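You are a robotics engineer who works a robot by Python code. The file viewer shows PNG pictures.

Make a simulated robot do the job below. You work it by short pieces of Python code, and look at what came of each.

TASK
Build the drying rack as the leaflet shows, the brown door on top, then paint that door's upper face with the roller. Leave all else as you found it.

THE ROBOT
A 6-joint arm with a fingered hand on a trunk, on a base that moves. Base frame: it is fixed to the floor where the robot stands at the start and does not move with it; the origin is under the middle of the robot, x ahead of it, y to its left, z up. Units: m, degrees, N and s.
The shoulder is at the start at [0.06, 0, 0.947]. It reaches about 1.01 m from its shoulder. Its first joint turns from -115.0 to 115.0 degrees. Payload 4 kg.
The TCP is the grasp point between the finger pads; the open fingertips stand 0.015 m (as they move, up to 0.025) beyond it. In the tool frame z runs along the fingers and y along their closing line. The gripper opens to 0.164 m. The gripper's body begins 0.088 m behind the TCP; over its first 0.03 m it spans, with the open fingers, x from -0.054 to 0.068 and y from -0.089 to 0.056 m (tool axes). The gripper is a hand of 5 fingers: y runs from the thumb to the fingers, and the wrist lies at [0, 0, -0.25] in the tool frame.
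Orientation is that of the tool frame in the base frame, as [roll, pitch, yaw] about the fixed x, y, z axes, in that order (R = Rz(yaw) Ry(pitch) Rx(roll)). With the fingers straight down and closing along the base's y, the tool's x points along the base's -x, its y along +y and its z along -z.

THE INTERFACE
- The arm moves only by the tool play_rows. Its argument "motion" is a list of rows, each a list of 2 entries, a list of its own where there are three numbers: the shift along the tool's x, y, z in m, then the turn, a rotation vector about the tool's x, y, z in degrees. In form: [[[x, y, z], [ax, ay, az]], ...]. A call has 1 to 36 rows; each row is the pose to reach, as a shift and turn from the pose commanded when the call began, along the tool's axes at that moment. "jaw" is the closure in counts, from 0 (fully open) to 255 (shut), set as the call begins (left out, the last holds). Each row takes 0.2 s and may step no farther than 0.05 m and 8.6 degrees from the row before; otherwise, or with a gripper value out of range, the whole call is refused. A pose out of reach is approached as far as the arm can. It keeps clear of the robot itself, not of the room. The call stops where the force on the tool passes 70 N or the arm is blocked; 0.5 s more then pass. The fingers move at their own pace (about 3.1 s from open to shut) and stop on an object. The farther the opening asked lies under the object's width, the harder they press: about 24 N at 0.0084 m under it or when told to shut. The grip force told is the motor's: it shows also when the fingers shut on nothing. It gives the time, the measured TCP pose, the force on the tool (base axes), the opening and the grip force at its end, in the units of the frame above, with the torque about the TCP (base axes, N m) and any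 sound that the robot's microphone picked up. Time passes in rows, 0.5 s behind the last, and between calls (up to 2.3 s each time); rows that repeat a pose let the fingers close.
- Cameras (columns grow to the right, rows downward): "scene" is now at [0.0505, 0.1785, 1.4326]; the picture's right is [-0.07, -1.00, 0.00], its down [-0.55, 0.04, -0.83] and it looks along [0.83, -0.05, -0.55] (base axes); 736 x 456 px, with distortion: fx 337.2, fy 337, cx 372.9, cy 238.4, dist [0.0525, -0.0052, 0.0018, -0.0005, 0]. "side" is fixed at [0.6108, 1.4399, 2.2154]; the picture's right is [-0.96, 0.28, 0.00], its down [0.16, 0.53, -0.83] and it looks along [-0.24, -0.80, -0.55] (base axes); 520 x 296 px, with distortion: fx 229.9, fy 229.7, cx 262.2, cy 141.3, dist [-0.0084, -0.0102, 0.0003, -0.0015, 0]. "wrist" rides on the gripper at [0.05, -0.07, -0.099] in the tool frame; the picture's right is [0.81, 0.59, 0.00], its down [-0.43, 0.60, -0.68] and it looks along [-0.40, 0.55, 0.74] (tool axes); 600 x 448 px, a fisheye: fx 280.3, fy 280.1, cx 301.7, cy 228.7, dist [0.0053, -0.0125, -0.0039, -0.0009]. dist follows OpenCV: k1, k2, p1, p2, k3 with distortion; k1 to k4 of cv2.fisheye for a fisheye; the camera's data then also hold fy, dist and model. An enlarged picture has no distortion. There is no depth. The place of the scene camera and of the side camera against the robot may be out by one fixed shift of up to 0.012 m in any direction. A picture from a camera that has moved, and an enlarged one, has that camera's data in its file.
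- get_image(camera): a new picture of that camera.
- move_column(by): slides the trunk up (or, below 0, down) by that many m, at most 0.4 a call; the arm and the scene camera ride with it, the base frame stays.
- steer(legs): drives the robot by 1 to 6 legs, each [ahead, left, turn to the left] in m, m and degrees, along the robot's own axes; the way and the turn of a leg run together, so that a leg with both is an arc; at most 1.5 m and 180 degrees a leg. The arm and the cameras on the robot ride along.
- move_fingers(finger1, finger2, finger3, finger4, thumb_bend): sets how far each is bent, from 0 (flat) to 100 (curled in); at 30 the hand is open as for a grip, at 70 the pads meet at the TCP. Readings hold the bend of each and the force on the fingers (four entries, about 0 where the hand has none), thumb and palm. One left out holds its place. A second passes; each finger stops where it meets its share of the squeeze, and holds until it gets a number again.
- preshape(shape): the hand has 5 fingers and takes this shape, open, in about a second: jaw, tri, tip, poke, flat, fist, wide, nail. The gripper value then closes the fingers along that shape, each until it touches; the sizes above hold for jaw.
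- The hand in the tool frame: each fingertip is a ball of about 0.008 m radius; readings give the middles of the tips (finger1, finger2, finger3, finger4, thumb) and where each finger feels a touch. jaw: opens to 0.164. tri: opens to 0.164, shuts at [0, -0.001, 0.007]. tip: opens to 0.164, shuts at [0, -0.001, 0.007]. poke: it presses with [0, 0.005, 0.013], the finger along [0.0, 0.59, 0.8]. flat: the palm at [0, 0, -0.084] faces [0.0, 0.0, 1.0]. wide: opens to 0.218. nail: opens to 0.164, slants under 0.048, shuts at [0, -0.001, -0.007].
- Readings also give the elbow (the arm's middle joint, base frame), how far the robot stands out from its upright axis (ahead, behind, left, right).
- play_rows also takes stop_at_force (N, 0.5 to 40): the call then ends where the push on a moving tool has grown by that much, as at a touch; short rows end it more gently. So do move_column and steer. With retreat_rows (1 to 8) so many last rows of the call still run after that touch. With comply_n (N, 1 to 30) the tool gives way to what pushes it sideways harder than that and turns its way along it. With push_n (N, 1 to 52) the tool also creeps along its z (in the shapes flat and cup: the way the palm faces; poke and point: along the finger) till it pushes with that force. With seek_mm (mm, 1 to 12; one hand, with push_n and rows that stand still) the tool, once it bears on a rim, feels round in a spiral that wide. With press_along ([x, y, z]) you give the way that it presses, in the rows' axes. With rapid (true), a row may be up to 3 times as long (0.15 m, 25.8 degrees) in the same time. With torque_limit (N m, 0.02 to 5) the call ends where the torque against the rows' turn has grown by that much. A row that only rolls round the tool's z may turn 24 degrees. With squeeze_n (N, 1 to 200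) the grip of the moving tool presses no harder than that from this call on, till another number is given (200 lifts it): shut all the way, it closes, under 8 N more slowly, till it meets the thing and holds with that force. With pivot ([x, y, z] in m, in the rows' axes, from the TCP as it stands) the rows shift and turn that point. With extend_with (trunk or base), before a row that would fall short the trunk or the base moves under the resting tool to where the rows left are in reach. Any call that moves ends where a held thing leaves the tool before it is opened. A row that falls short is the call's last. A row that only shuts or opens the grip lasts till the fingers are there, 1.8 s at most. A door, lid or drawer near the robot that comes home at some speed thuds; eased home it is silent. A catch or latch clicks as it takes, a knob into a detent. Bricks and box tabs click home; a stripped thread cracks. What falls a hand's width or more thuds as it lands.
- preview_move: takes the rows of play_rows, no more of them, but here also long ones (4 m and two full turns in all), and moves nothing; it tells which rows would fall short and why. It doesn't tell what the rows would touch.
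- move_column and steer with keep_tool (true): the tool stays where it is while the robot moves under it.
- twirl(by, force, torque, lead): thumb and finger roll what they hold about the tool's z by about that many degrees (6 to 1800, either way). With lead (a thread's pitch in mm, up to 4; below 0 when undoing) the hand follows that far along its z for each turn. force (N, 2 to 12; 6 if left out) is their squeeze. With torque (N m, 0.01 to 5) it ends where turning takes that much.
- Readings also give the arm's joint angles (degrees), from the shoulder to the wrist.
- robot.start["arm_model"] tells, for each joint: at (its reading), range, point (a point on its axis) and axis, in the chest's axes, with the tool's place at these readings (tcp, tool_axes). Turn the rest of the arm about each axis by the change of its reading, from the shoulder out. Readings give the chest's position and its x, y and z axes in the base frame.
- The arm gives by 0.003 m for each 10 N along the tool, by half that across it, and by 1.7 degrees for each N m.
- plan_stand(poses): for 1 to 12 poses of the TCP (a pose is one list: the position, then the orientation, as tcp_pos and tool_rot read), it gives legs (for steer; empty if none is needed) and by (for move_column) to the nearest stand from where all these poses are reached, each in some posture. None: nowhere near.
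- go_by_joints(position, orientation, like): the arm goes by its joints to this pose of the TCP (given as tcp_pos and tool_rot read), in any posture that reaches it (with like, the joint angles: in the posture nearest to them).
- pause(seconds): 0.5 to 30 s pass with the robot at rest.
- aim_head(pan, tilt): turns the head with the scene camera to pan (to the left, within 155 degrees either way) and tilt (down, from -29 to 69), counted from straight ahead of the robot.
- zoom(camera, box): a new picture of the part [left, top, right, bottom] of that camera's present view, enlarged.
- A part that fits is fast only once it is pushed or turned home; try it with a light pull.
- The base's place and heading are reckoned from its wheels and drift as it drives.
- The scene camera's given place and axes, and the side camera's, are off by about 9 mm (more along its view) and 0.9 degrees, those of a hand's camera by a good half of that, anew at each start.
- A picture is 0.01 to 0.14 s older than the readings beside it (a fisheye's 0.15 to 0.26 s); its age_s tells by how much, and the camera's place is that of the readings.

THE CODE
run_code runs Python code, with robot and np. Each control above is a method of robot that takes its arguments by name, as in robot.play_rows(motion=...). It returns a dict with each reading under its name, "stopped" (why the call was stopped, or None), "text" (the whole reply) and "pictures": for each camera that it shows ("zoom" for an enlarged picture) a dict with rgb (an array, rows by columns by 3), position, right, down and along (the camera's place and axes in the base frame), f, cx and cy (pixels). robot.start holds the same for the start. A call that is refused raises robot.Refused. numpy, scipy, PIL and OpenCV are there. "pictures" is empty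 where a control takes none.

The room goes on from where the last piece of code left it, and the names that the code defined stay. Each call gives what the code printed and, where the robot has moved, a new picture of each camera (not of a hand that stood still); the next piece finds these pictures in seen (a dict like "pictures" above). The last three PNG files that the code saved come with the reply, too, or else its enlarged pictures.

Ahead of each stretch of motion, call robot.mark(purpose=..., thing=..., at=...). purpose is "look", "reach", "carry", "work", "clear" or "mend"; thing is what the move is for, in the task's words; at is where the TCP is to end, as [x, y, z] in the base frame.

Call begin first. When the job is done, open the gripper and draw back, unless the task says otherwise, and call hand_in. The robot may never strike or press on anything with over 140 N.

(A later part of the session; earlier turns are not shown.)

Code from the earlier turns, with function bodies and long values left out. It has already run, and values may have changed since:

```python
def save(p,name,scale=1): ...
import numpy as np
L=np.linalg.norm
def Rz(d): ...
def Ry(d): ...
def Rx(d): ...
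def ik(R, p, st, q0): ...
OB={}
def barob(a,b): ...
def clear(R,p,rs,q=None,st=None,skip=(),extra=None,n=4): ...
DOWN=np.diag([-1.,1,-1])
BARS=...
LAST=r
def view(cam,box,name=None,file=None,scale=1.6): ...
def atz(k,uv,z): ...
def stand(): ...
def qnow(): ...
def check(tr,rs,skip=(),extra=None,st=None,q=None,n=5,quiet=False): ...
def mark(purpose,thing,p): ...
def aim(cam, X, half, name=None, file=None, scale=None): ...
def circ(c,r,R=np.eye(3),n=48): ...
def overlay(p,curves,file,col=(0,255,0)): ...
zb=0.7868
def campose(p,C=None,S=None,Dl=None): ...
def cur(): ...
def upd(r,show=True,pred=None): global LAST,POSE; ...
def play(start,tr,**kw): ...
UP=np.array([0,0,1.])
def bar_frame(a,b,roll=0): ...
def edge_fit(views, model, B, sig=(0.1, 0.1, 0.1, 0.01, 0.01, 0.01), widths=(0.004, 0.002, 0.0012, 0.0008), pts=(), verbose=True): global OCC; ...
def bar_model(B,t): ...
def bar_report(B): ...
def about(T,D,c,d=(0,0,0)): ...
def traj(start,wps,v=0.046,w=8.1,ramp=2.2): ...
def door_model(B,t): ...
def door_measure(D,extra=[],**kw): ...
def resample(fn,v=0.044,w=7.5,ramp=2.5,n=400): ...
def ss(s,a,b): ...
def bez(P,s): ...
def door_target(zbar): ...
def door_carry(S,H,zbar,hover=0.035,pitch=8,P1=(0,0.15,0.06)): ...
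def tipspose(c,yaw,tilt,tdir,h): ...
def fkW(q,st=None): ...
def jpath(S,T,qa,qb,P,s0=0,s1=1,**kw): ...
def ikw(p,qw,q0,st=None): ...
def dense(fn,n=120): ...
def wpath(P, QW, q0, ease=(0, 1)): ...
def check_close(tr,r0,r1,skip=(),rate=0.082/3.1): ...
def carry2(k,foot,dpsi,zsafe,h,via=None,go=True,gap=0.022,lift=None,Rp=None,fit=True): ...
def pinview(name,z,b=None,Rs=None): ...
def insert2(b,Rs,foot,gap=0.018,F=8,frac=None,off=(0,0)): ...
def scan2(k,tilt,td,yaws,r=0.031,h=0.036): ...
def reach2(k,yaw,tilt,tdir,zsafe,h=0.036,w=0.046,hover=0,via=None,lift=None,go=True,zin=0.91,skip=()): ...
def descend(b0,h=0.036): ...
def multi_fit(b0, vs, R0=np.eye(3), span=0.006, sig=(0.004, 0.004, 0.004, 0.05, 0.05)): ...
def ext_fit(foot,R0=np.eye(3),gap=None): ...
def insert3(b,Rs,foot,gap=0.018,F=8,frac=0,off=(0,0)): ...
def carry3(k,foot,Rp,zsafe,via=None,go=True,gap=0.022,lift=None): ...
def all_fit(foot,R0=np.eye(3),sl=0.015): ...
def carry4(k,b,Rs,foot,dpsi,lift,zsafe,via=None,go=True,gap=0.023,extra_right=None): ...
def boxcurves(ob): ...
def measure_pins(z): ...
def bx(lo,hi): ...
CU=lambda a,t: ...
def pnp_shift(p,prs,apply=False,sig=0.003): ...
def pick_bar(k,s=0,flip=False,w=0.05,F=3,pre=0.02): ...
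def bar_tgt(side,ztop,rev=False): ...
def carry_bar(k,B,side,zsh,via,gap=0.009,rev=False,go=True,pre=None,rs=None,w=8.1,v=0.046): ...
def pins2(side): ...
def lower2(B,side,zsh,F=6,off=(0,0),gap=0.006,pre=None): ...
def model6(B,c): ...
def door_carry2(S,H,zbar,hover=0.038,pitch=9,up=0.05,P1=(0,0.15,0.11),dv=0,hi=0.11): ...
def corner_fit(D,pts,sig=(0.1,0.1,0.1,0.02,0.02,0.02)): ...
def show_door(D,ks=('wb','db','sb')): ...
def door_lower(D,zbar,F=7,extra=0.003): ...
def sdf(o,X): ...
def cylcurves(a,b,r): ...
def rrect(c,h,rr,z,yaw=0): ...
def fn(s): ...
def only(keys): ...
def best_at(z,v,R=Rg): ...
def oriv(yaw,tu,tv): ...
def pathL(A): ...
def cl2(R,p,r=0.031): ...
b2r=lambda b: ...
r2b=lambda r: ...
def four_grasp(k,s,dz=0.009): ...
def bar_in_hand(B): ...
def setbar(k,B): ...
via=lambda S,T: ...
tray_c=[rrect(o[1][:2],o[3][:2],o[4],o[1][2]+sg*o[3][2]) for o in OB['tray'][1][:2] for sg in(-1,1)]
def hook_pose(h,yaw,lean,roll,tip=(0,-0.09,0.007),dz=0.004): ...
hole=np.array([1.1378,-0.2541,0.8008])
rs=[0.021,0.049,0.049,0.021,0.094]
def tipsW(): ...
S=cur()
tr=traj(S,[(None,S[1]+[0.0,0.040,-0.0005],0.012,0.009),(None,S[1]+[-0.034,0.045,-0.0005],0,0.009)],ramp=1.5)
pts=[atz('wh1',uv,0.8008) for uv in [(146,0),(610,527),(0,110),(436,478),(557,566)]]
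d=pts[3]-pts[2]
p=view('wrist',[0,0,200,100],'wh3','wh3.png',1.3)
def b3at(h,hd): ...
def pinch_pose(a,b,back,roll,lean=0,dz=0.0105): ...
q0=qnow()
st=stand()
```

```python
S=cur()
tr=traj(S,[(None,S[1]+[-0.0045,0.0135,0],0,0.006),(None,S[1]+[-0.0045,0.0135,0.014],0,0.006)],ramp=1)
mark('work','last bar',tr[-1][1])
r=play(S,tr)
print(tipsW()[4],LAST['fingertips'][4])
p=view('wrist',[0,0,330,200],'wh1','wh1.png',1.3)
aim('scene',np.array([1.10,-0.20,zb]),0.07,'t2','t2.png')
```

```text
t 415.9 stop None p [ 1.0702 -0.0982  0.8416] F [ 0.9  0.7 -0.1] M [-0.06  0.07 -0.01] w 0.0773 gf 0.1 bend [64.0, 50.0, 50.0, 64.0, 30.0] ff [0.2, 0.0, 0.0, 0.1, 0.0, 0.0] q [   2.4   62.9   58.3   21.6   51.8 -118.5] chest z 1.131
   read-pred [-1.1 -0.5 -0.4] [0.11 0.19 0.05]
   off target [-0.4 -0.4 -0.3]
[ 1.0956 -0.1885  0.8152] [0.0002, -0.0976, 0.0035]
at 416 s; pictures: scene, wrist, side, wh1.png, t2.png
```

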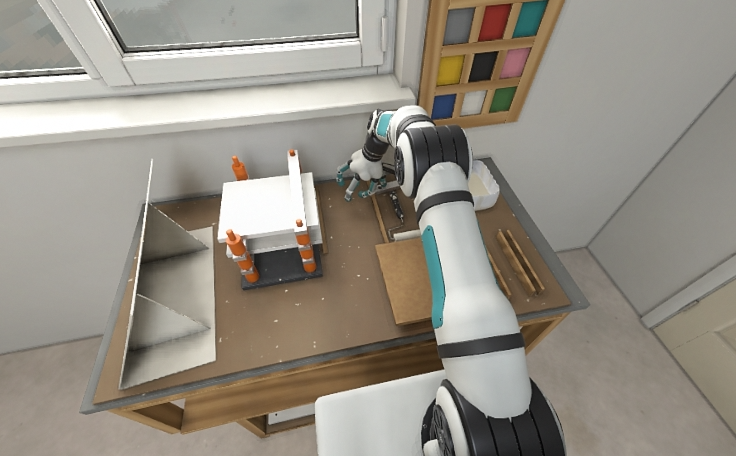

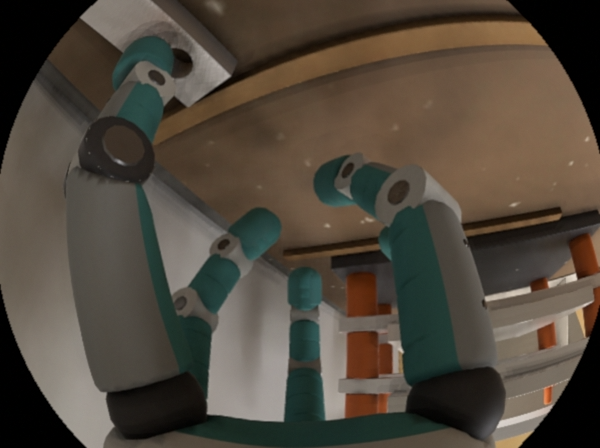

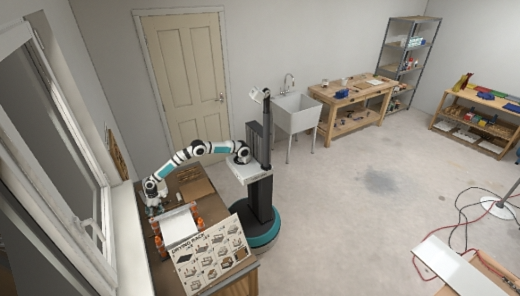

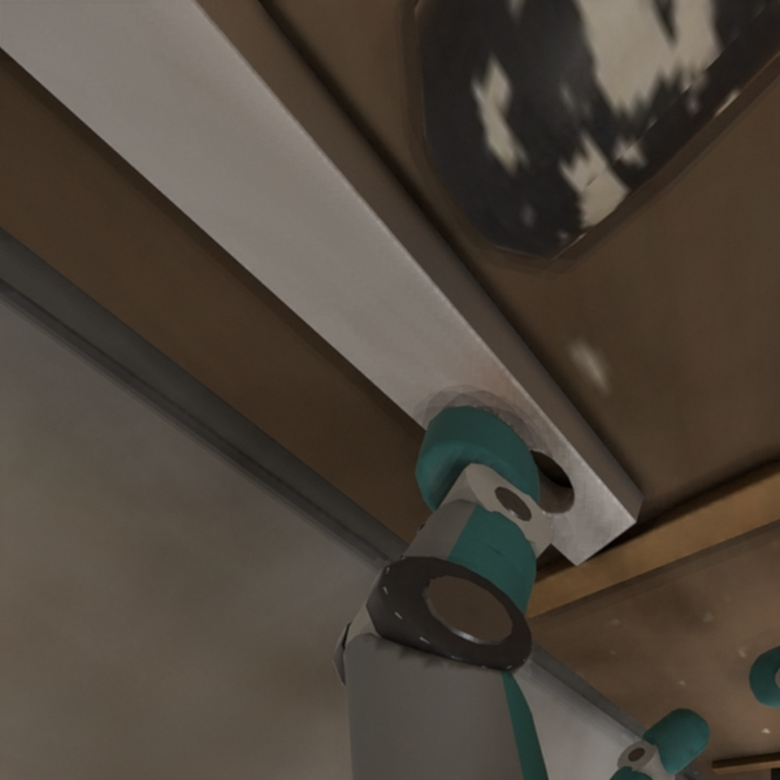

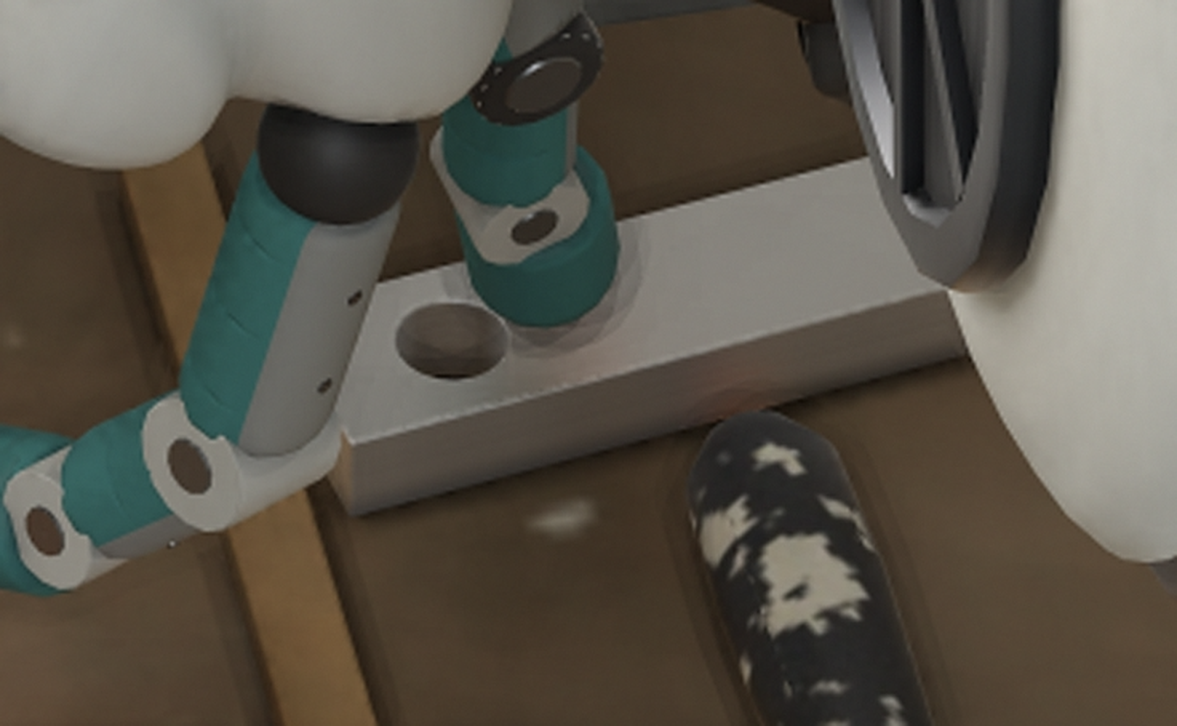

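```python
pts=[atz('wh1',uv,0.8008) for uv in [(194,0),(636,520),(0,47),(424,428),(577,565)]]
print(np.round(pts,4))
d=pts[1]-pts[0];h1=np.degrees(np.arctan2(-d[0],d[1]));d=pts[4]-pts[2];h2=np.degrees(np.arctan2(-d[0],d[1]));print(h1,h2)
print('scene',atz('t2',(452,340),0.8008),atz('t2',(352,443),0.8008),atz('t2',(945,290),0.8008),atz('t2',(760,420),0.799))
print('stick',atz('t2',(330,600),zb+0.0066),atz('t2',(245,600),zb+0.0066),atz('wh1',(700,490),zb),atz('wh1',(700,548),zb+0.0066))
hd=(h1+h2)/2;x=np.array([-np.sin(np.radians(hd)),np.cos(np.radians(hd)),0]);h=(pts[1]+pts[4])/2-x*0.02;print(h,hd)
a,b=b3at(h[:2],hd);BARS['b3']=(a,b);OB['b3']=barob(a,b)
for back in (-0.004,0.0):
  for roll in (0,2,3):
    for r23 in (0.118,0.049):
        T=pinch_pose(a,b,back,roll);q,e=ik(T[0],T[1],st,q0)
        print(back,roll,r23,T[1].round(4),np.round(q),clear(T[0],T[1],[0.031,r23,r23,0.031,0.118],q,st,skip=('b3','bench'),n=4))
```

```text
[[ 1.0911 -0.2355  0.8008]
 [ 1.0785 -0.1606  0.8008]
 [ 1.1211 -0.2453  0.8008]
 [ 1.1131 -0.1974  0.8008]
 [ 1.106  -0.1559  0.8008]]
9.591218889565804 9.588933073220531
scene [ 1.0939 -0.178   0.8008] [ 1.0772 -0.1608  0.8008] [ 1.0904 -0.2454  0.8008] [ 1.0727 -0.2155  0.799 ]
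stick [ 1.0563 -0.1535  0.7935] [ 1.0585 -0.1425  0.7935] [ 1.0619 -0.1552  0.7869] [ 1.068  -0.1423  0.7935]
[ 1.0956 -0.178   0.8008] 9.590075981393166
-0.004 0 0.118 [ 1.0937 -0.1671  0.8043] [   2.   90.   12.   -0.   78. -102.] [(0.0051, 'sill', 'arm'), (0.0058, 'stick2', 't4'), (0.0073, 'tray', 'f5'), (0.0085, 'roller', 'f1')]
-0.004 0 0.049 [ 1.0937 -0.1671  0.8043] [   2.   90.   12.   -0.   78. -102.] [(0.0049, 'stick2', 't2'), (0.0051, 'sill', 'arm'), (0.0073, 'tray', 'f5'), (0.0085, 'roller', 'f1')]
-0.004 2 0.118 [ 1.0935 -0.1672  0.8043] [   2.   83.   23.    0.   71. -102.] [(0.006, 'stick2', 't4'), (0.0063, 'tray', 'f5'), (0.0079, 'roller', 'f1'), (0.0091, 'sill', 'arm')]
-0.004 2 0.049 [ 1.0935 -0.1672  0.8043] [   2.   83.   23.    0.   71. -102.] [(0.0048, 'stick2', 't2'), (0.0063, 'tray', 'f5'), (0.0079, 'roller', 'f1'), (0.0091, 'sill', 'arm')]
-0.004 3 0.118 [ 1.0934 -0.1672  0.8043] [   2.   81.   29.    1.   68. -102.] [(0.0058, 'tray', 'f5'), (0.0062, 'stick2', 't4'), (0.0076, 'roller', 'f1'), (0.0135, 'sill', 'arm')]
-0.004 3 0.049 [ 1.0934 -0.1672  0.8043] [   2.   81.   29.    1.   68. -102.] [(0.0047, 'stick2', 't2'), (0.0058, 'tray', 'f5'), (0.0076, 'roller', 'f1'), (0.0135, 'sill', 'arm')]
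0.0 0 0.118 [ 1.0944 -0.1711  0.8043] [   2.   90.   12.   -0.   78. -102.] [(0.0048, 'sill', 'body'), (0.0049, 'roller', 'f1'), (0.007, 'tray', 'f5'), (0.0097, 'stick2', 't4')]
0.0 0 0.049 [ 1.0944 -0.1711  0.8043] [   2.   90.   12.   -0.   78. -102.] [(0.0011, 'stick2', 't2'), (0.0048, 'sill', 'body'), (0.0049, 'roller', 'f1'), (0.007, 'tray', 'f5')]
0.0 2 0.118 [ 1.0942 -0.1711  0.8043] [   2.   84.   22.    0.   72. -102.] [(0.0043, 'roller', 'f1'), (0.006, 'tray', 'f5'), (0.0084, 'sill', 'arm'), (0.0099, 'stick2', 't4')]
0.0 2 0.049 [ 1.0942 -0.1711  0.8043] [   2.   84.   22.    0.   72. -102.] [(0.0009, 'stick2', 't2'), (0.0043, 'roller', 'f1'), (0.006, 'tray', 'f5'), (0.0084, 'sill', 'arm')]
0.0 3 0.118 [ 1.094  -0.1711  0.8043] [   3.   81.   28.    1.   68. -102.] [(0.0039, 'roller', 'f1'), (0.0054, 'tray', 'f5'), (0.01, 'stick2', 't4'), (0.0128, 'sill', 'arm')]
0.0 3 0.049 [ 1.094  -0.1711  0.8043] [   3.   81.   28.    1.   68. -102.] [(0.0008, 'stick2', 't2'), (0.0039, 'roller', 'f1'), (0.0054, 'tray', 'f5'), (0.0128, 'sill', 'arm')]
at 416 s; pictures: none, as the robot has not moved
```

```python
S=cur()
T=pinch_pose(a,b,-0.001,2)
Th=(T[0],T[1]+np.array([-0.003,0,0.026]))
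tr=traj(S,[(None,S[1]+[0,0,0.008],0.006,0.02),(Th[0],Th[1],0,0.025)],w=5)
e,bb,_=check(tr,[0.021,0.049,0.049,0.021,0.098])
print(clear(Th[0],Th[1],[0.031,0.126,0.126,0.031,0.126],_,st),clear(T[0],T[1],[0.031,0.126,0.126,0.031,0.126],_,st,skip=('bench',)))
```

```text
7 rows; ik err 0.0 qmin [   2.   63.   29.    0.   52. -118.] qmax [   2.   78.   58.   21.   71. -102.] dq 8.0 
   [(0.007, 'tray', 't5', 6), (0.0103, 'b3', 't5', 0), (0.0106, 'sill', 'body', 6), (0.0211, 'stick2', 't2', 6), (0.0242, 'bench', 't5', 0)]
[(0.0106, 'sill', 'body'), (0.0135, 'tray', 't5'), (0.0172, 'b3', 't4'), (0.0196, 'roller', 't1')] [(0.0052, 'roller', 'f1'), (0.0066, 'b3', 't1'), (0.0066, 'tray', 't5'), (0.0089, 'stick2', 't4')]
at 416 s; pictures: none, as the robot has not moved
```

```python
mark('reach','last bar',T[1])
r=robot.move_fingers(finger1=59.5,finger2=0,finger3=0,finger4=59.5,thumb_bend=0);upd(r)
rsF=[0.031,0.126,0.126,0.031,0.126]
S=cur();tr=traj(S,[(Th[0],Th[1],0,0.025)],w=5)
e,bb,_=check(tr,rsF)
if bb[0][0]>0.004:
    r=play(S,tr)
    print(LAST['fingertips']);print(tipsW().round(4))
    p=view('wrist',None,'wh1',None,1.6);overlay(p,[circ(b,0.0072)]+boxcurves(OB['b3']),'wh1.png')
    p=aim('scene',np.array([1.10,-0.18,zb+0.02]),0.07,'t2','t2.png')
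```

```text
t 417.2 stop None p [ 1.0697 -0.0987  0.8412] F [-0.2  0.7  0.2] M [-0.01 -0.03 -0.01] w 0.1006 gf 0.1 bend [59.0, 24.0, 24.0, 59.0, 30.0] ff [0.1, 0.0, 0.0, 0.0, 0.0, 0.0] q [   2.4   62.9   58.3   21.6   51.8 -118.6] chest z 1.131
   >> ['mean force: [0.14, 0.08, 0.09]']
6 rows; ik err 0.0 qmin [   2.   64.   29.    0.   52. -117.] qmax [   2.   78.   57.   20.   71. -102.] dq 8.0 
   [(0.0106, 'sill', 'body', 5), (0.0117, 'tray', 't5', 3), (0.0172, 'b3', 't4', 5), (0.0196, 'roller', 't1', 5), (0.021, 'stick2', 't1', 2)]
t 418.8 stop None p [ 1.0909 -0.1698  0.83  ] F [-0.4  0.4  0.2] M [0.02 0.   0.  ] w 0.1001 gf 0.1 bend [59.0, 0.0, 3.0, 59.0, 0.0] ff [0.1, 0.1, 0.1, 0.1, 0.1, 0.0] q [   2.5   77.5   30.4    0.6   70.  -102.1] chest z 1.131
   read-pred [-0.6  0.7 -0.4] [ 0.23 -0.16 -0.02]
   off target [-0.1  0.3 -0.3]
[[0.0287, -0.0095, 0.0066], [0.0699, 0.0949, -0.0108], [-0.0694, 0.0942, -0.0104], [-0.029, -0.0094, 0.0056], [0.0003, -0.1188, -0.0125]]
[[ 1.0644 -0.1839  0.8224]
 [ 1.0058 -0.0879  0.8384]
 [ 1.1432 -0.0655  0.8431]
 [ 1.1212 -0.1742  0.8255]
 [ 1.1099 -0.2871  0.8424]]
at 419 s; pictures: scene, wrist, side, wh1.png, t2.png
```

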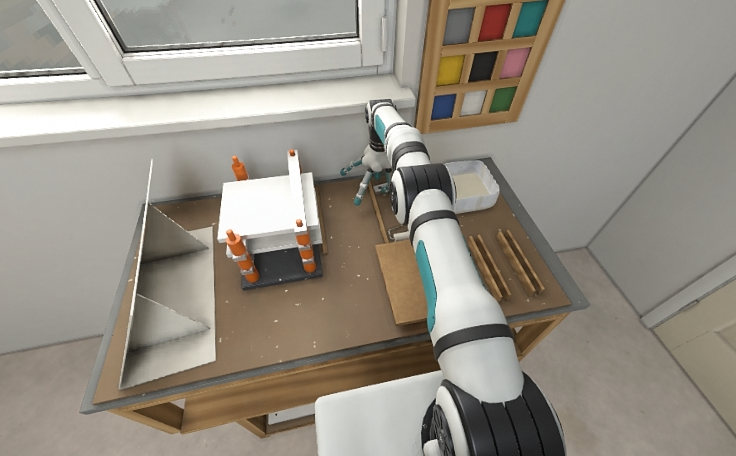

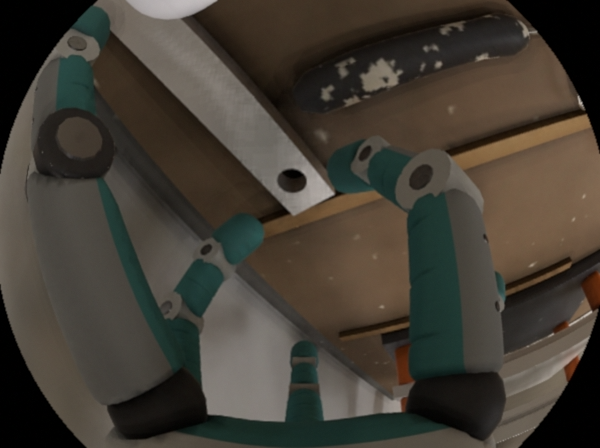

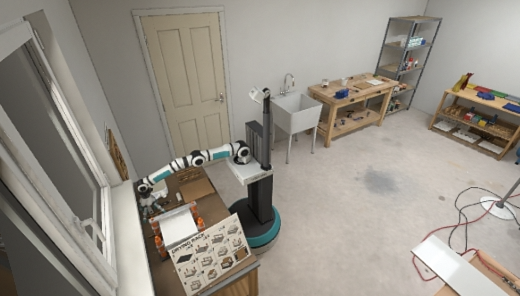

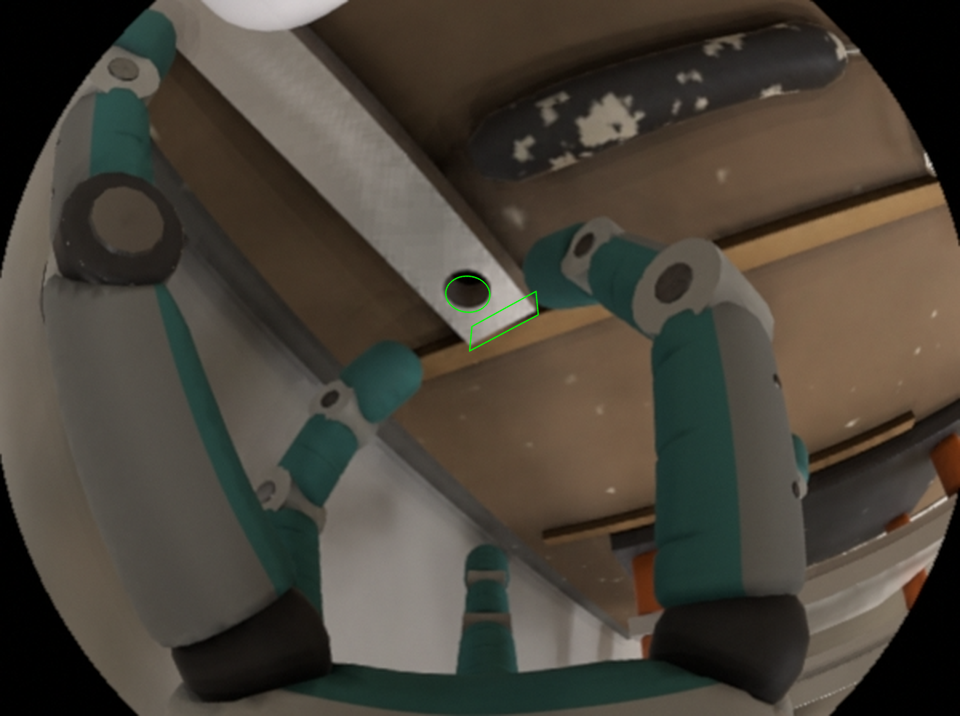

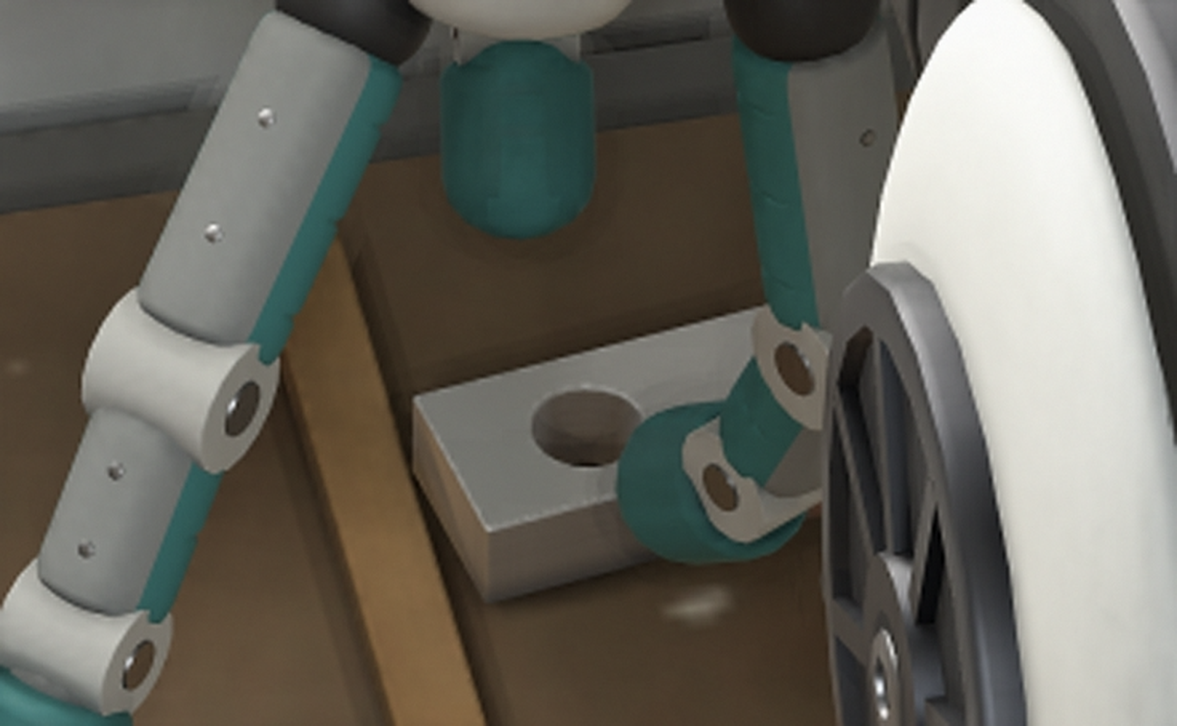

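```python
S=cur()
tr=traj(S,[(None,S[1]+[0.0008,-0.001,-0.019],0.004,0.008),(None,S[1]+[0.0008,-0.001,-0.029],0,0.004)],ramp=1)
r=play(S,tr,stop_at_force=2.5)
print(tipsW().round(4),LAST['fingertips'])
```

```text
t 420.8 stop stopped in row 6: the force on the tool changed by as much as was asked; the commanded pose now lies on the row's line, as far along as the tool got p [ 1.0924 -0.1719  0.8058] F [1.3 1.3 3.2] M [-0.01  0.08  0.03] w 0.1002 gf 1.2 bend [59.0, 0.0, 3.0, 59.0, 0.0] ff [2.5, 0.0, 0.0, 0.0, 0.0, 0.1] q [   2.6   81.2   26.8    0.6   69.8 -102.3] chest z 1.131
   >> ['touch: [[0.03, -0.006, 0.0166], -, -, -, -]', "stopped in row 6: the force on the tool changed by as much as was asked; the commanded pose now lies on the row's line, as far along as the tool got"]
   off target [ 0.7 -1.1  4.8]
[[ 1.0653 -0.1854  0.7973]
 [ 1.0073 -0.0901  0.8142]
 [ 1.1447 -0.0676  0.8191]
 [ 1.1228 -0.1763  0.8013]
 [ 1.1114 -0.2892  0.818 ]] [[0.0293, -0.0088, 0.0074], [0.0699, 0.0949, -0.0108], [-0.0694, 0.0942, -0.0104], [-0.029, -0.0094, 0.0056], [0.0003, -0.1188, -0.0125]]
at 421 s; pictures: scene, wrist, side
```

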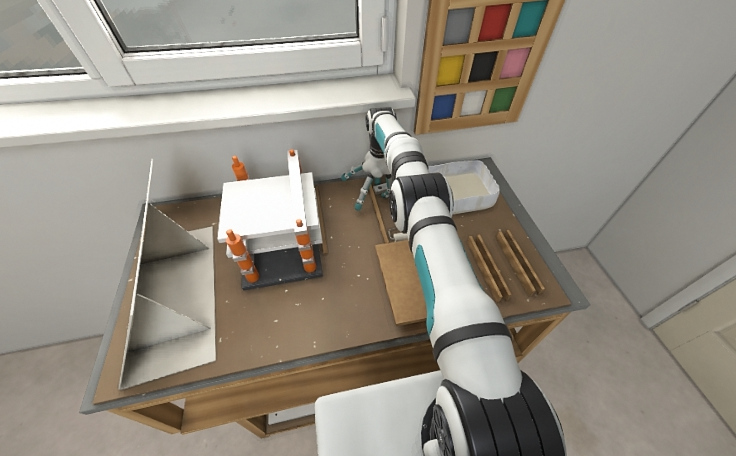

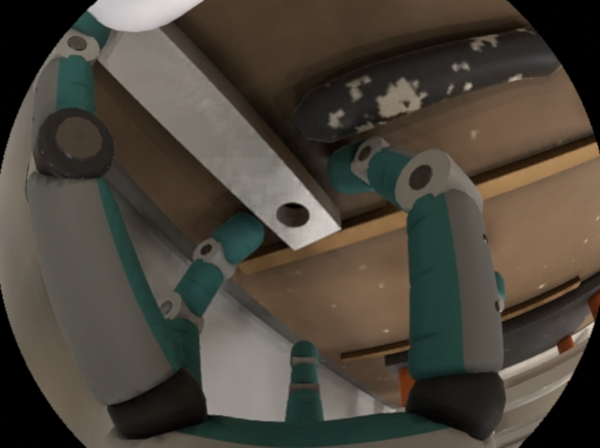

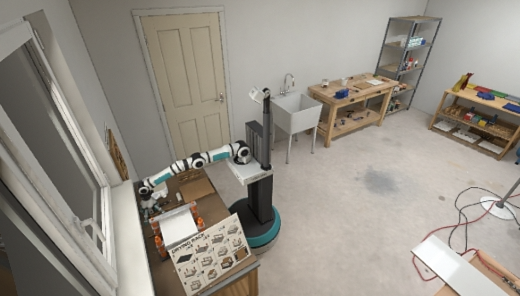

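```python
r=robot.move_fingers(finger1=70,finger4=70);upd(r)
print(tipsW().round(4),LAST['fingertips'])
p=aim('scene',np.array([1.10,-0.18,zb+0.02]),0.05,'t2','t2.png')
p=view('wrist',[200,120,400,280],'wh1','wh1.png',1.2)
```

```text
t 422.1 stop None p [ 1.0927 -0.1721  0.8073] F [1.6 0.4 3.9] M [-0.06  0.02  0.03] w 0.1012 gf 4.2 bend [61.0, 0.0, 3.0, 64.0, 0.0] ff [4.1, 0.0, 0.0, 4.3, 0.0, 0.0] q [   2.6   81.2   26.6    0.5   70.  -102.3] chest z 1.131
   >> ['mean force: [-0.24, -0.33, 3.65]', 'touch: [[0.0213, -0.0061, 0.0124], -, -, [-0.0106, -0.0057, 0.0132], -]']
[[ 1.0693 -0.184   0.7986]
 [ 1.0076 -0.0902  0.8156]
 [ 1.145  -0.0677  0.8204]
 [ 1.1094 -0.1742  0.7973]
 [ 1.1118 -0.2893  0.8197]] [[0.0254, -0.0079, 0.0078], [0.0699, 0.0949, -0.0108], [-0.0694, 0.0942, -0.0104], [-0.0157, -0.0049, 0.0106], [0.0003, -0.1188, -0.0125]]
at 422 s; pictures: scene, wrist, side, t2.png, wh1.png
```

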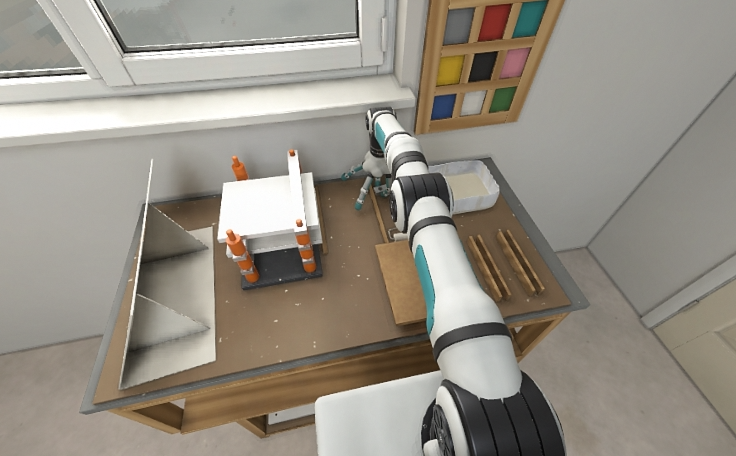

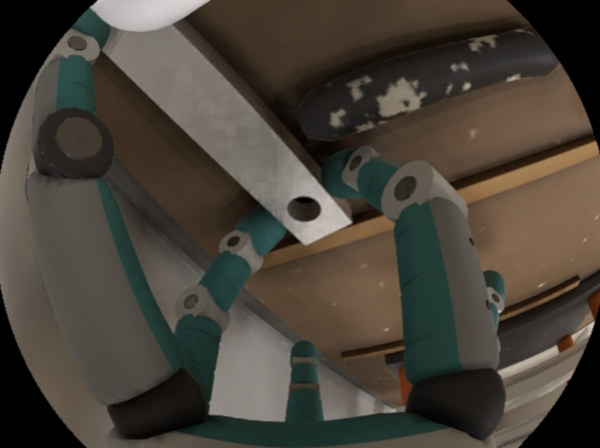

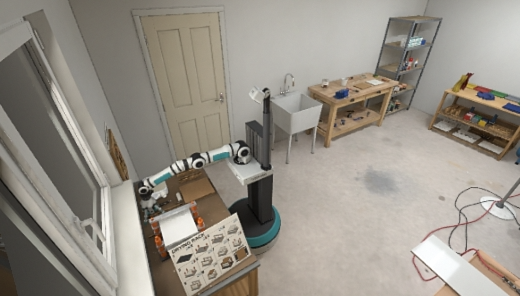

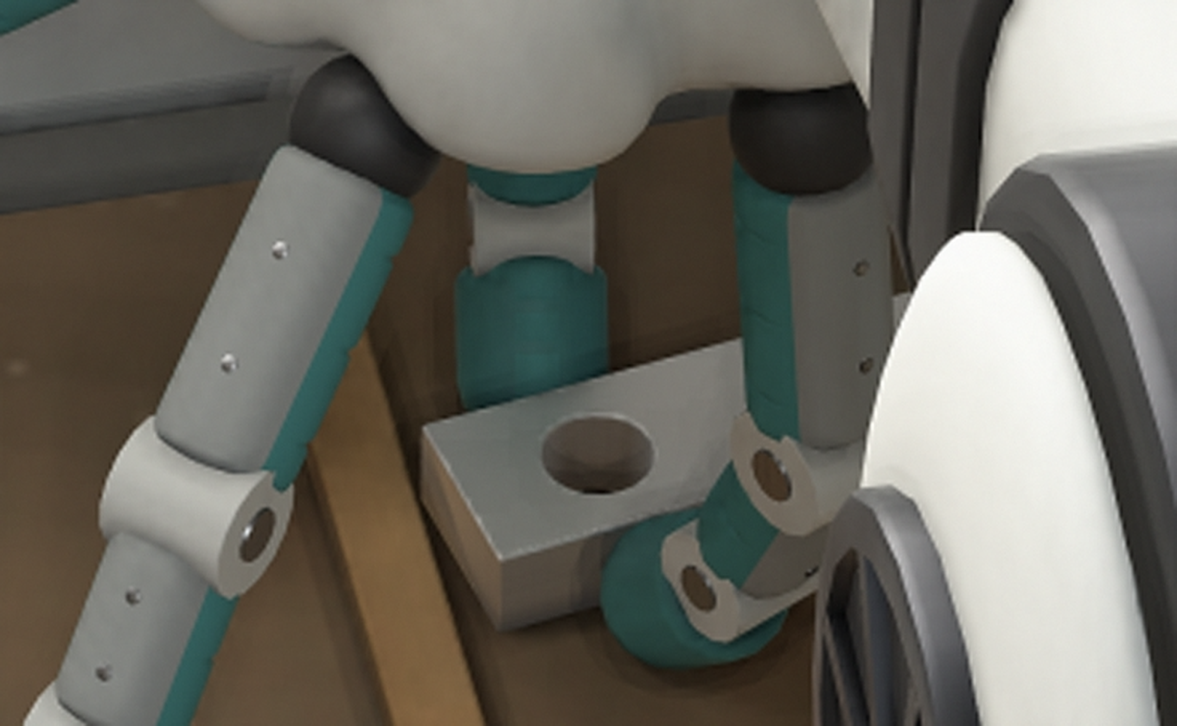

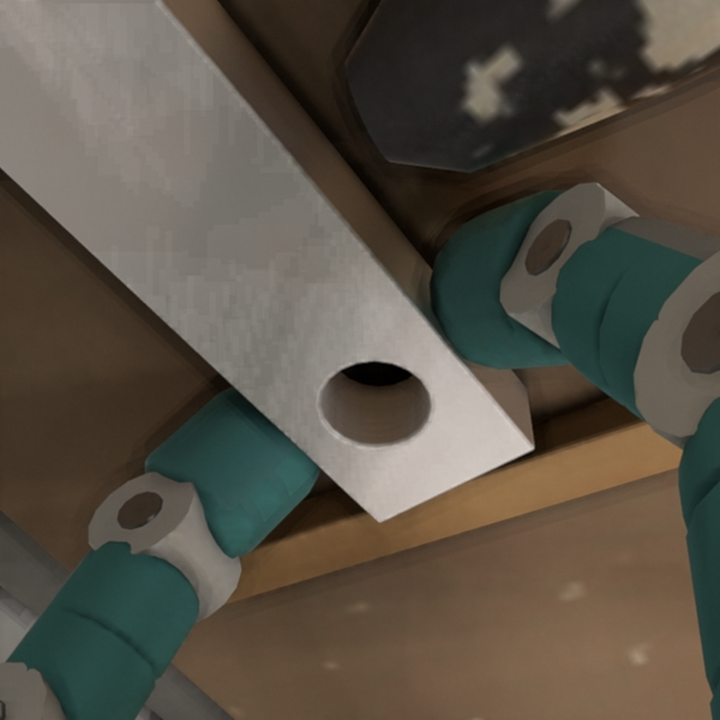

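```python
S=cur();t=tipsW();pc=(t[0]+t[3])/2
pts=[atz('wh1',uv,0.8008) for uv in [(160,0),(533,450),(0,170),(381,521)]]
d=pts[1]-pts[0];h1=np.degrees(np.arctan2(-d[0],d[1]));d=pts[3]-pts[2];h2=np.degrees(np.arctan2(-d[0],d[1]));print(h1,h2,atz('wh1',(375,403),0.8008),pc)
hd=(h1+h2)/2;x=np.array([-np.sin(np.radians(hd)),np.cos(np.radians(hd)),0])
a,b=b3at(atz('wh1',(375,403),0.8008)[:2],hd);BARS['b3']=(a,b);OB['b3']=barob(a,b)
for dist in (0.11,0.13,0.145,0.16):
  for lean in (0,8):
    for r23 in (0.12,0.049):
        T=about(S,Rz(9.6)@Rx(lean)@Rz(-9.6),pc,x*dist+UP*0.012);q,e=ik(T[0],T[1],st,qnow())
        print(dist,lean,r23,T[1].round(3),np.round(q),clear(T[0],T[1],[0.022,r23,r23,0.022,0.12],q,st,skip=('b3',),n=3))
```

```text
10.024181728592827 10.885568219547412 [ 1.0902 -0.1788  0.8008] [ 1.0894 -0.1791  0.798 ]
0.11 0 0.12 [ 1.073 -0.064  0.819] [ -6.  73.  40.   0.  64. -94.] [(0.0153, 'bench', 't1'), (0.0216, 'door1', 'f2'), (0.0265, 'stick1', 't2')]
0.11 0 0.049 [ 1.073 -0.064  0.819] [ -6.  73.  40.   0.  64. -94.] [(0.0151, 'bench', 't2'), (0.0292, 'sill', 'arm'), (0.0356, 'stick2', 't5')]
0.11 8 0.12 [ 1.073 -0.065  0.82 ] [  -3.   75.   38.    9.   66. -100.] [(0.0153, 'bench', 't1'), (0.0188, 'door1', 't2'), (0.0244, 'sill', 'arm')]
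0.11 8 0.049 [ 1.073 -0.065  0.82 ] [  -3.   75.   38.    9.   66. -100.] [(0.0153, 'bench', 't1'), (0.0244, 'sill', 'arm'), (0.0248, 'stick2', 't5')]
0.13 0 0.12 [ 1.069 -0.044  0.819] [ -7.  73.  41.   0.  64. -92.] [(0.0055, 'door1', 'f2'), (0.0109, 'br1', 'f3'), (0.0153, 'bench', 't1')]
0.13 0 0.049 [ 1.069 -0.044  0.819] [ -7.  73.  41.   0.  64. -92.] [(0.0151, 'bench', 't2'), (0.0196, 'door1', 'f2'), (0.0226, 'stick1', 't3')]
0.13 8 0.12 [ 1.069 -0.046  0.82 ] [ -5.  74.  40.   9.  65. -98.] [(0.0029, 'door1', 'f2'), (0.0135, 'stick2', 't5'), (0.0145, 'br1', 't3')]
0.13 8 0.049 [ 1.069 -0.046  0.82 ] [ -5.  74.  40.   9.  65. -98.] [(0.0135, 'stick2', 't5'), (0.0153, 'bench', 't1'), (0.0257, 'door1', 'f2')]
0.145 0 0.12 [ 1.066 -0.029  0.819] [ -9.  73.  41.   0.  64. -91.] [(-0.0056, 'door1', 'f2'), (0.0013, 'br1', 'f3'), (0.0097, 'fr1', 'f3')]
0.145 0 0.049 [ 1.066 -0.029  0.819] [ -9.  73.  41.   0.  64. -91.] [(0.0057, 'door1', 'f2'), (0.0107, 'door2', 'body'), (0.0129, 'stick1', 't3')]
0.145 8 0.12 [ 1.067 -0.031  0.82 ] [ -6.  73.  40.   9.  65. -97.] [(-0.0063, 'door1', 'f2'), (0.0052, 'br1', 'f3'), (0.0127, 'stick2', 't5')]
0.145 8 0.049 [ 1.067 -0.031  0.82 ] [ -6.  73.  40.   9.  65. -97.] [(0.011, 'door1', 'f2'), (0.0127, 'stick2', 't5'), (0.0153, 'bench', 't1')]
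0.16 0 0.12 [ 1.064 -0.015  0.819] [-10.  73.  42.   0.  64. -90.] [(-0.0158, 'door1', 'f2'), (-0.0076, 'br1', 'f3'), (-0.0041, 'door2', 'body')]
0.16 0 0.049 [ 1.064 -0.015  0.819] [-10.  73.  42.   0.  64. -90.] [(-0.0079, 'door1', 'f2'), (-0.0041, 'door2', 'body'), (0.0059, 'br1', 'f3')]
0.16 8 0.12 [ 1.064 -0.016  0.82 ] [ -7.  73.  41.   9.  64. -96.] [(-0.016, 'door1', 'f2'), (-0.0044, 'br1', 't2'), (0.0048, 'fr2', 'f3')]
0.16 8 0.049 [ 1.064 -0.016  0.82 ] [ -7.  73.  41.   9.  64. -96.] [(-0.0038, 'door1', 'f2'), (0.0114, 'door2', 'body'), (0.0136, 'br1', 'f3')]
at 422 s; pictures: none, as the robot has not moved
```

```python
S=cur();S0p=S;pc0=pc.copy()
tr=traj(S,[(None,S[1]+UP*0.022-x*0.002,0.003,0.008),(None,S[1]+UP*0.024+x*0.085,0,0.016)],ramp=1.8)
check(tr,[0.022,0.12,0.12,0.022,0.12],skip=('b3',))
mark('carry','last bar',S[1]+x*0.14+UP*0.012)
r=play(S,tr)
print(tipsW().round(4),LAST['fingertips'])
p=aim('scene',np.array([1.09,-0.14,zb+0.02]),0.10,'t2','t2.png')
```

```text
11 rows; ik err 0.0 qmin [  -4.   73.   26.    0.   66. -102.] qmax [  3.  82.  39.   1.  71. -96.] dq 3.0 
   [(0.0052, 'tray', 't5', 0), (0.0054, 'bench', 't1', 0), (0.0091, 'roller', 'f1', 0), (0.0092, 'sill', 'body', 2), (0.0113, 'stick2', 't4', 0)]
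t 425.2 stop None p [ 1.0773 -0.0875  0.8308] F [-0.6 -0.  -0.7] M [ 0.02 -0.   -0.02] w 0.1013 gf 2.8 bend [60.0, 0.0, 3.0, 65.0, 0.0] ff [2.5, 0.1, 0.0, 2.5, 0.0, 0.1] q [ -4.   72.3  40.1   0.4  65.3 -95.7] chest z 1.131
   read-pred [ 0.1  2.5 -1. ] [ 0.07 -0.14 -0.03]
   >> ['touch: [[0.0195, -0.0078, 0.0093], -, -, [-0.007, -0.0046, 0.0096], -]']
   off target [ 0.   1.  -0.6]
[[ 1.0521 -0.0993  0.8208]
 [ 0.9923 -0.0056  0.839 ]
 [ 1.1296  0.0169  0.844 ]
 [ 1.0926 -0.0886  0.82  ]
 [ 1.0964 -0.2048  0.8431]] [[0.0272, -0.0075, 0.0089], [0.0699, 0.0949, -0.0108], [-0.0694, 0.0942, -0.0104], [-0.0144, -0.0037, 0.0113], [0.0003, -0.1188, -0.0125]]
at 425 s; pictures: scene, wrist, side, t2.png
```

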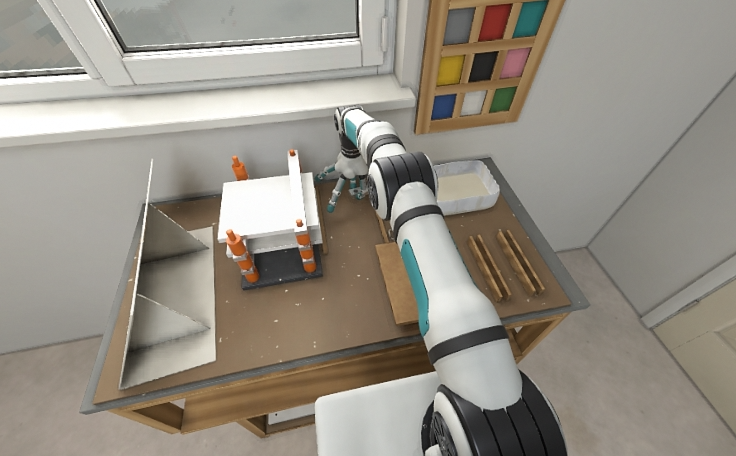

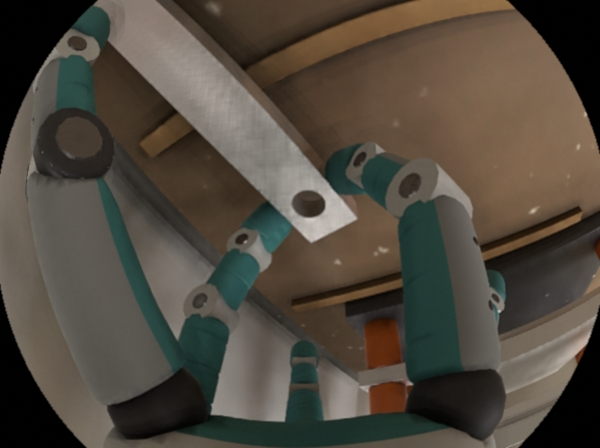

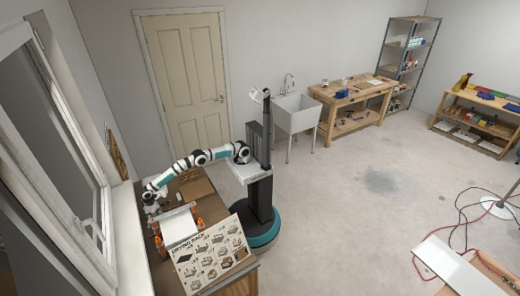

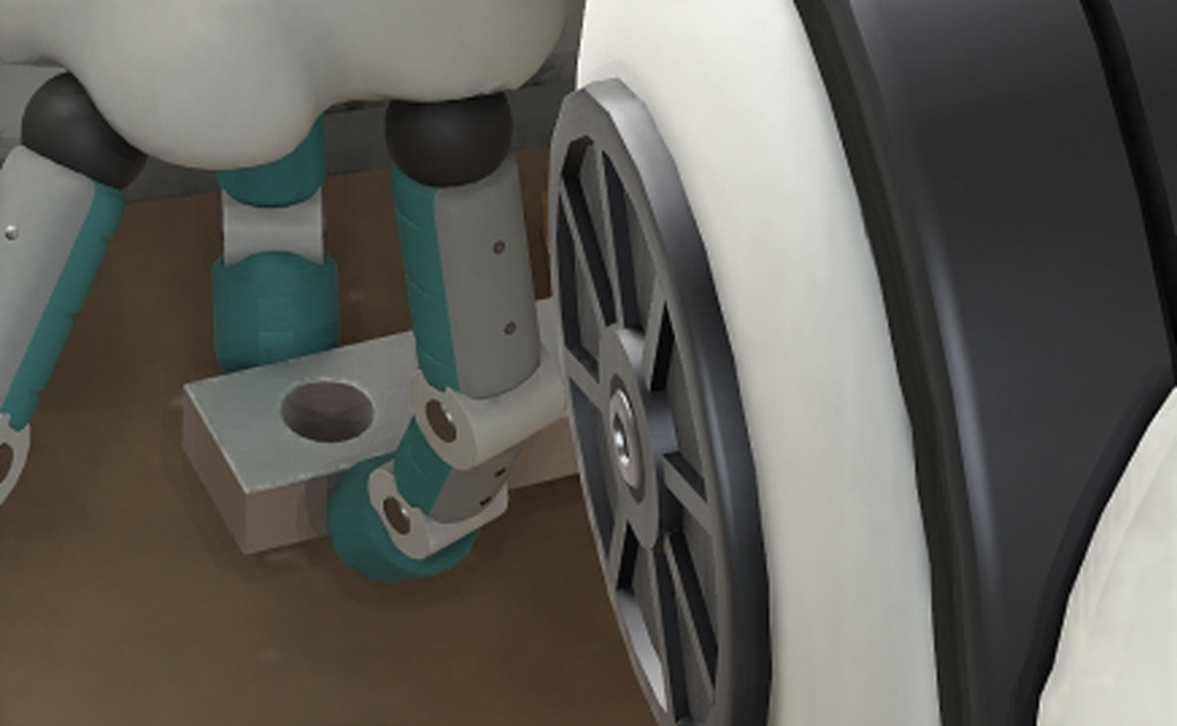

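```python
r=robot.move_fingers(finger2=50,finger3=50);upd(r)
S=cur()
tr=traj(S,[(None,S[1]+x*0.054-UP*0.003,0.004,0.016),(None,S[1]+x*0.054-UP*0.0105,0,0.005)],ramp=1.8)
e,bb,_=check(tr,[0.022,0.065,0.065,0.022,0.12],skip=('b3',))
print(LAST['fingertips'])
if min(LAST['finger forces'][0],LAST['finger forces'][3])>1.2:
    r=play(S,tr)
    print(tipsW().round(4),LAST['fingertips'])
    p=view('wrist',None,'wb',None,1.6);save(p,'wh1.png',1.6)
```

```text
t 426.5 stop None p [ 1.0774 -0.0864  0.8299] F [ 0.   0.  -0.8] M [ 0.   -0.03  0.03] w 0.1015 gf 3.3 bend [59.0, 37.0, 38.0, 64.0, 0.0] ff [3.0, 0.0, 0.0, 3.1, 0.1, 0.1] q [ -4.   72.3  40.1   0.4  65.3 -95.6] chest z 1.131
   >> ['mean force: [-0.02, -0.02, -0.6]', 'touch: [[0.021, -0.0084, 0.0087], -, -, [-0.0072, -0.0047, 0.0111], -]']
8 rows; ik err 0.0 qmin [ -8.  72.  40.   0.  64. -95.] qmax [ -4.  73.  42.   0.  65. -91.] dq 1.0 
   [(0.0036, 'door1', 'f2', 5), (0.0111, 'stick1', 't3', 7), (0.0145, 'door2', 'body', 5), (0.0148, 'bench', 't2', 7), (0.0152, 'plate', 't3', 7)]
[[0.0272, -0.0075, 0.0089], [0.0438, 0.0608, 0.0087], [-0.0428, 0.0595, 0.0085], [-0.012, -0.0039, 0.0125], [0.0003, -0.1188, -0.0125]]
t 428.3 stop None p [ 1.0672 -0.0338  0.8195] F [ 0.2  0.6 -0.6] M [ 0.01 -0.02 -0.03] w 0.1011 gf 3.7 bend [59.0, 39.0, 39.0, 64.0, 0.0] ff [3.4, 0.1, 0.1, 3.3, 0.0, 0.0] q [ -8.1  71.8  42.6   0.2  63.3 -91.5] chest z 1.1305
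   read-pred [-1.  -1.4 -0.1] [-0.   -0.04  0.  ]
   >> ['touch: [[0.0214, -0.0077, 0.0094], -, -, [-0.0063, -0.0045, 0.0108], -]']
   off target [-0.5 -0.6  0.1]
[[ 1.0413 -0.0461  0.8095]
 [ 1.0167  0.0171  0.8087]
 [ 1.098   0.0289  0.8112]
 [ 1.0798 -0.0357  0.8079]
 [ 1.0861 -0.1511  0.8318]] [[0.0279, -0.0078, 0.0089], [0.0417, 0.0586, 0.0093], [-0.0405, 0.0567, 0.01], [-0.0117, -0.004, 0.0121], [0.0003, -0.1188, -0.0125]]
at 428 s; pictures: scene, wrist, side, wh1.png
```

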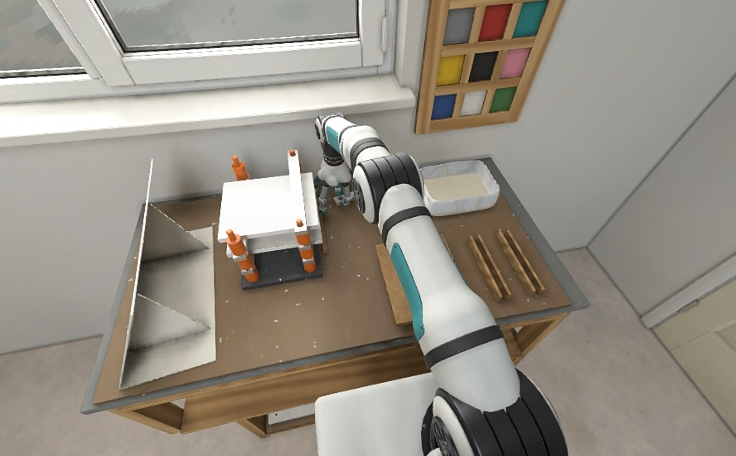

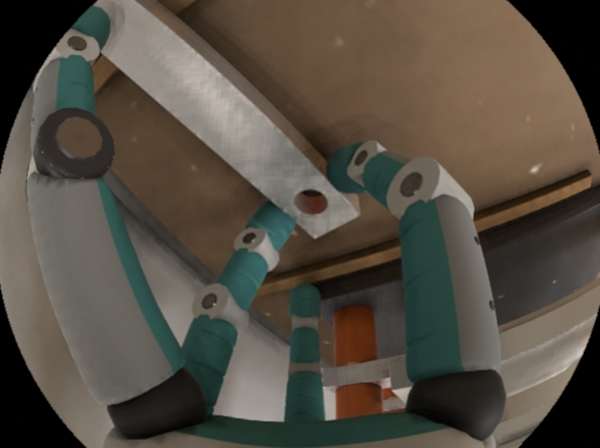

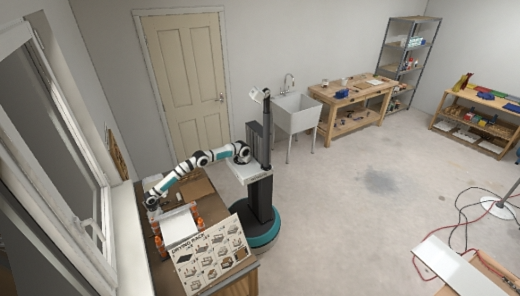

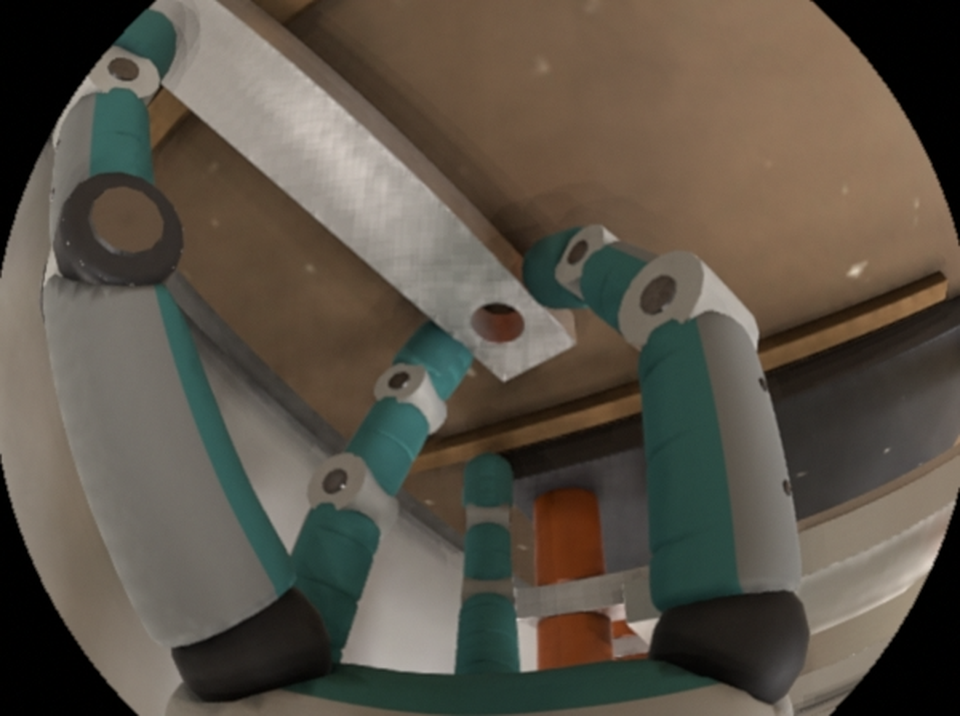

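```python
mark('clear','last bar',cur()[1])
r=robot.move_fingers(finger1=54,finger4=56);upd(r)
print(LAST['fingertips'])
t=tipsW()
p=view('wrist',None,'wb',None,2)
hh=atz('wb',(497*2/1.6,323*2/1.6),0.8121);print(hh)
x=np.array([-np.sin(np.radians(11.5)),np.cos(np.radians(11.5)),0.04]);x/=L(x)
B=bar_frame(hh-x*0.26,hh)
B=edge_fit([p],bar_model,B,sig=(0.05,0.01,0.05,0.004,0.004,0.002));bar_report(B)
overlay(p,[c@B[0].T+B[1] for c in bar_model(B,campose(p)[1])],'z1.png');print(B)
```

```text
t 429.6 stop None p [ 1.0666 -0.0345  0.8195] F [-0.1 -0.9  0. ] M [-0.02  0.    0.02] w 0.1001 gf 0.1 bend [54.0, 50.0, 50.0, 57.0, 0.0] ff [0.0, 0.1, 0.1, 0.0, 0.0, 0.0] q [ -8.1  71.8  42.5   0.2  63.4 -91.5] chest z 1.1305
   >> ['mean force: [-0.03, -0.14, 0.02]']
[[0.0392, -0.0126, 0.0071], [0.0299, 0.0396, 0.0067], [-0.0289, 0.0401, 0.0067], [-0.0285, -0.0095, 0.0134], [0.0003, -0.1188, -0.0125]]
[ 1.06   -0.0434  0.8121]
  edges [69] med 0.14 moved [ 1.5 -6.8  0.2] [-0.78 -0.46  2.68]
  holes [ 1.124  -0.2937  0.801 ] [ 1.0604 -0.0419  0.8133] roll -0.9 pitch 2.7
(array([[-0.2447, -0.9696, -0.0035],
       [ 0.9684, -0.2443, -0.0499],
       [ 0.0476, -0.0156,  0.9987]]), array([ 1.0922, -0.1678,  0.8072]))
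at 430 s; pictures: scene, wrist, side, z1.png
```

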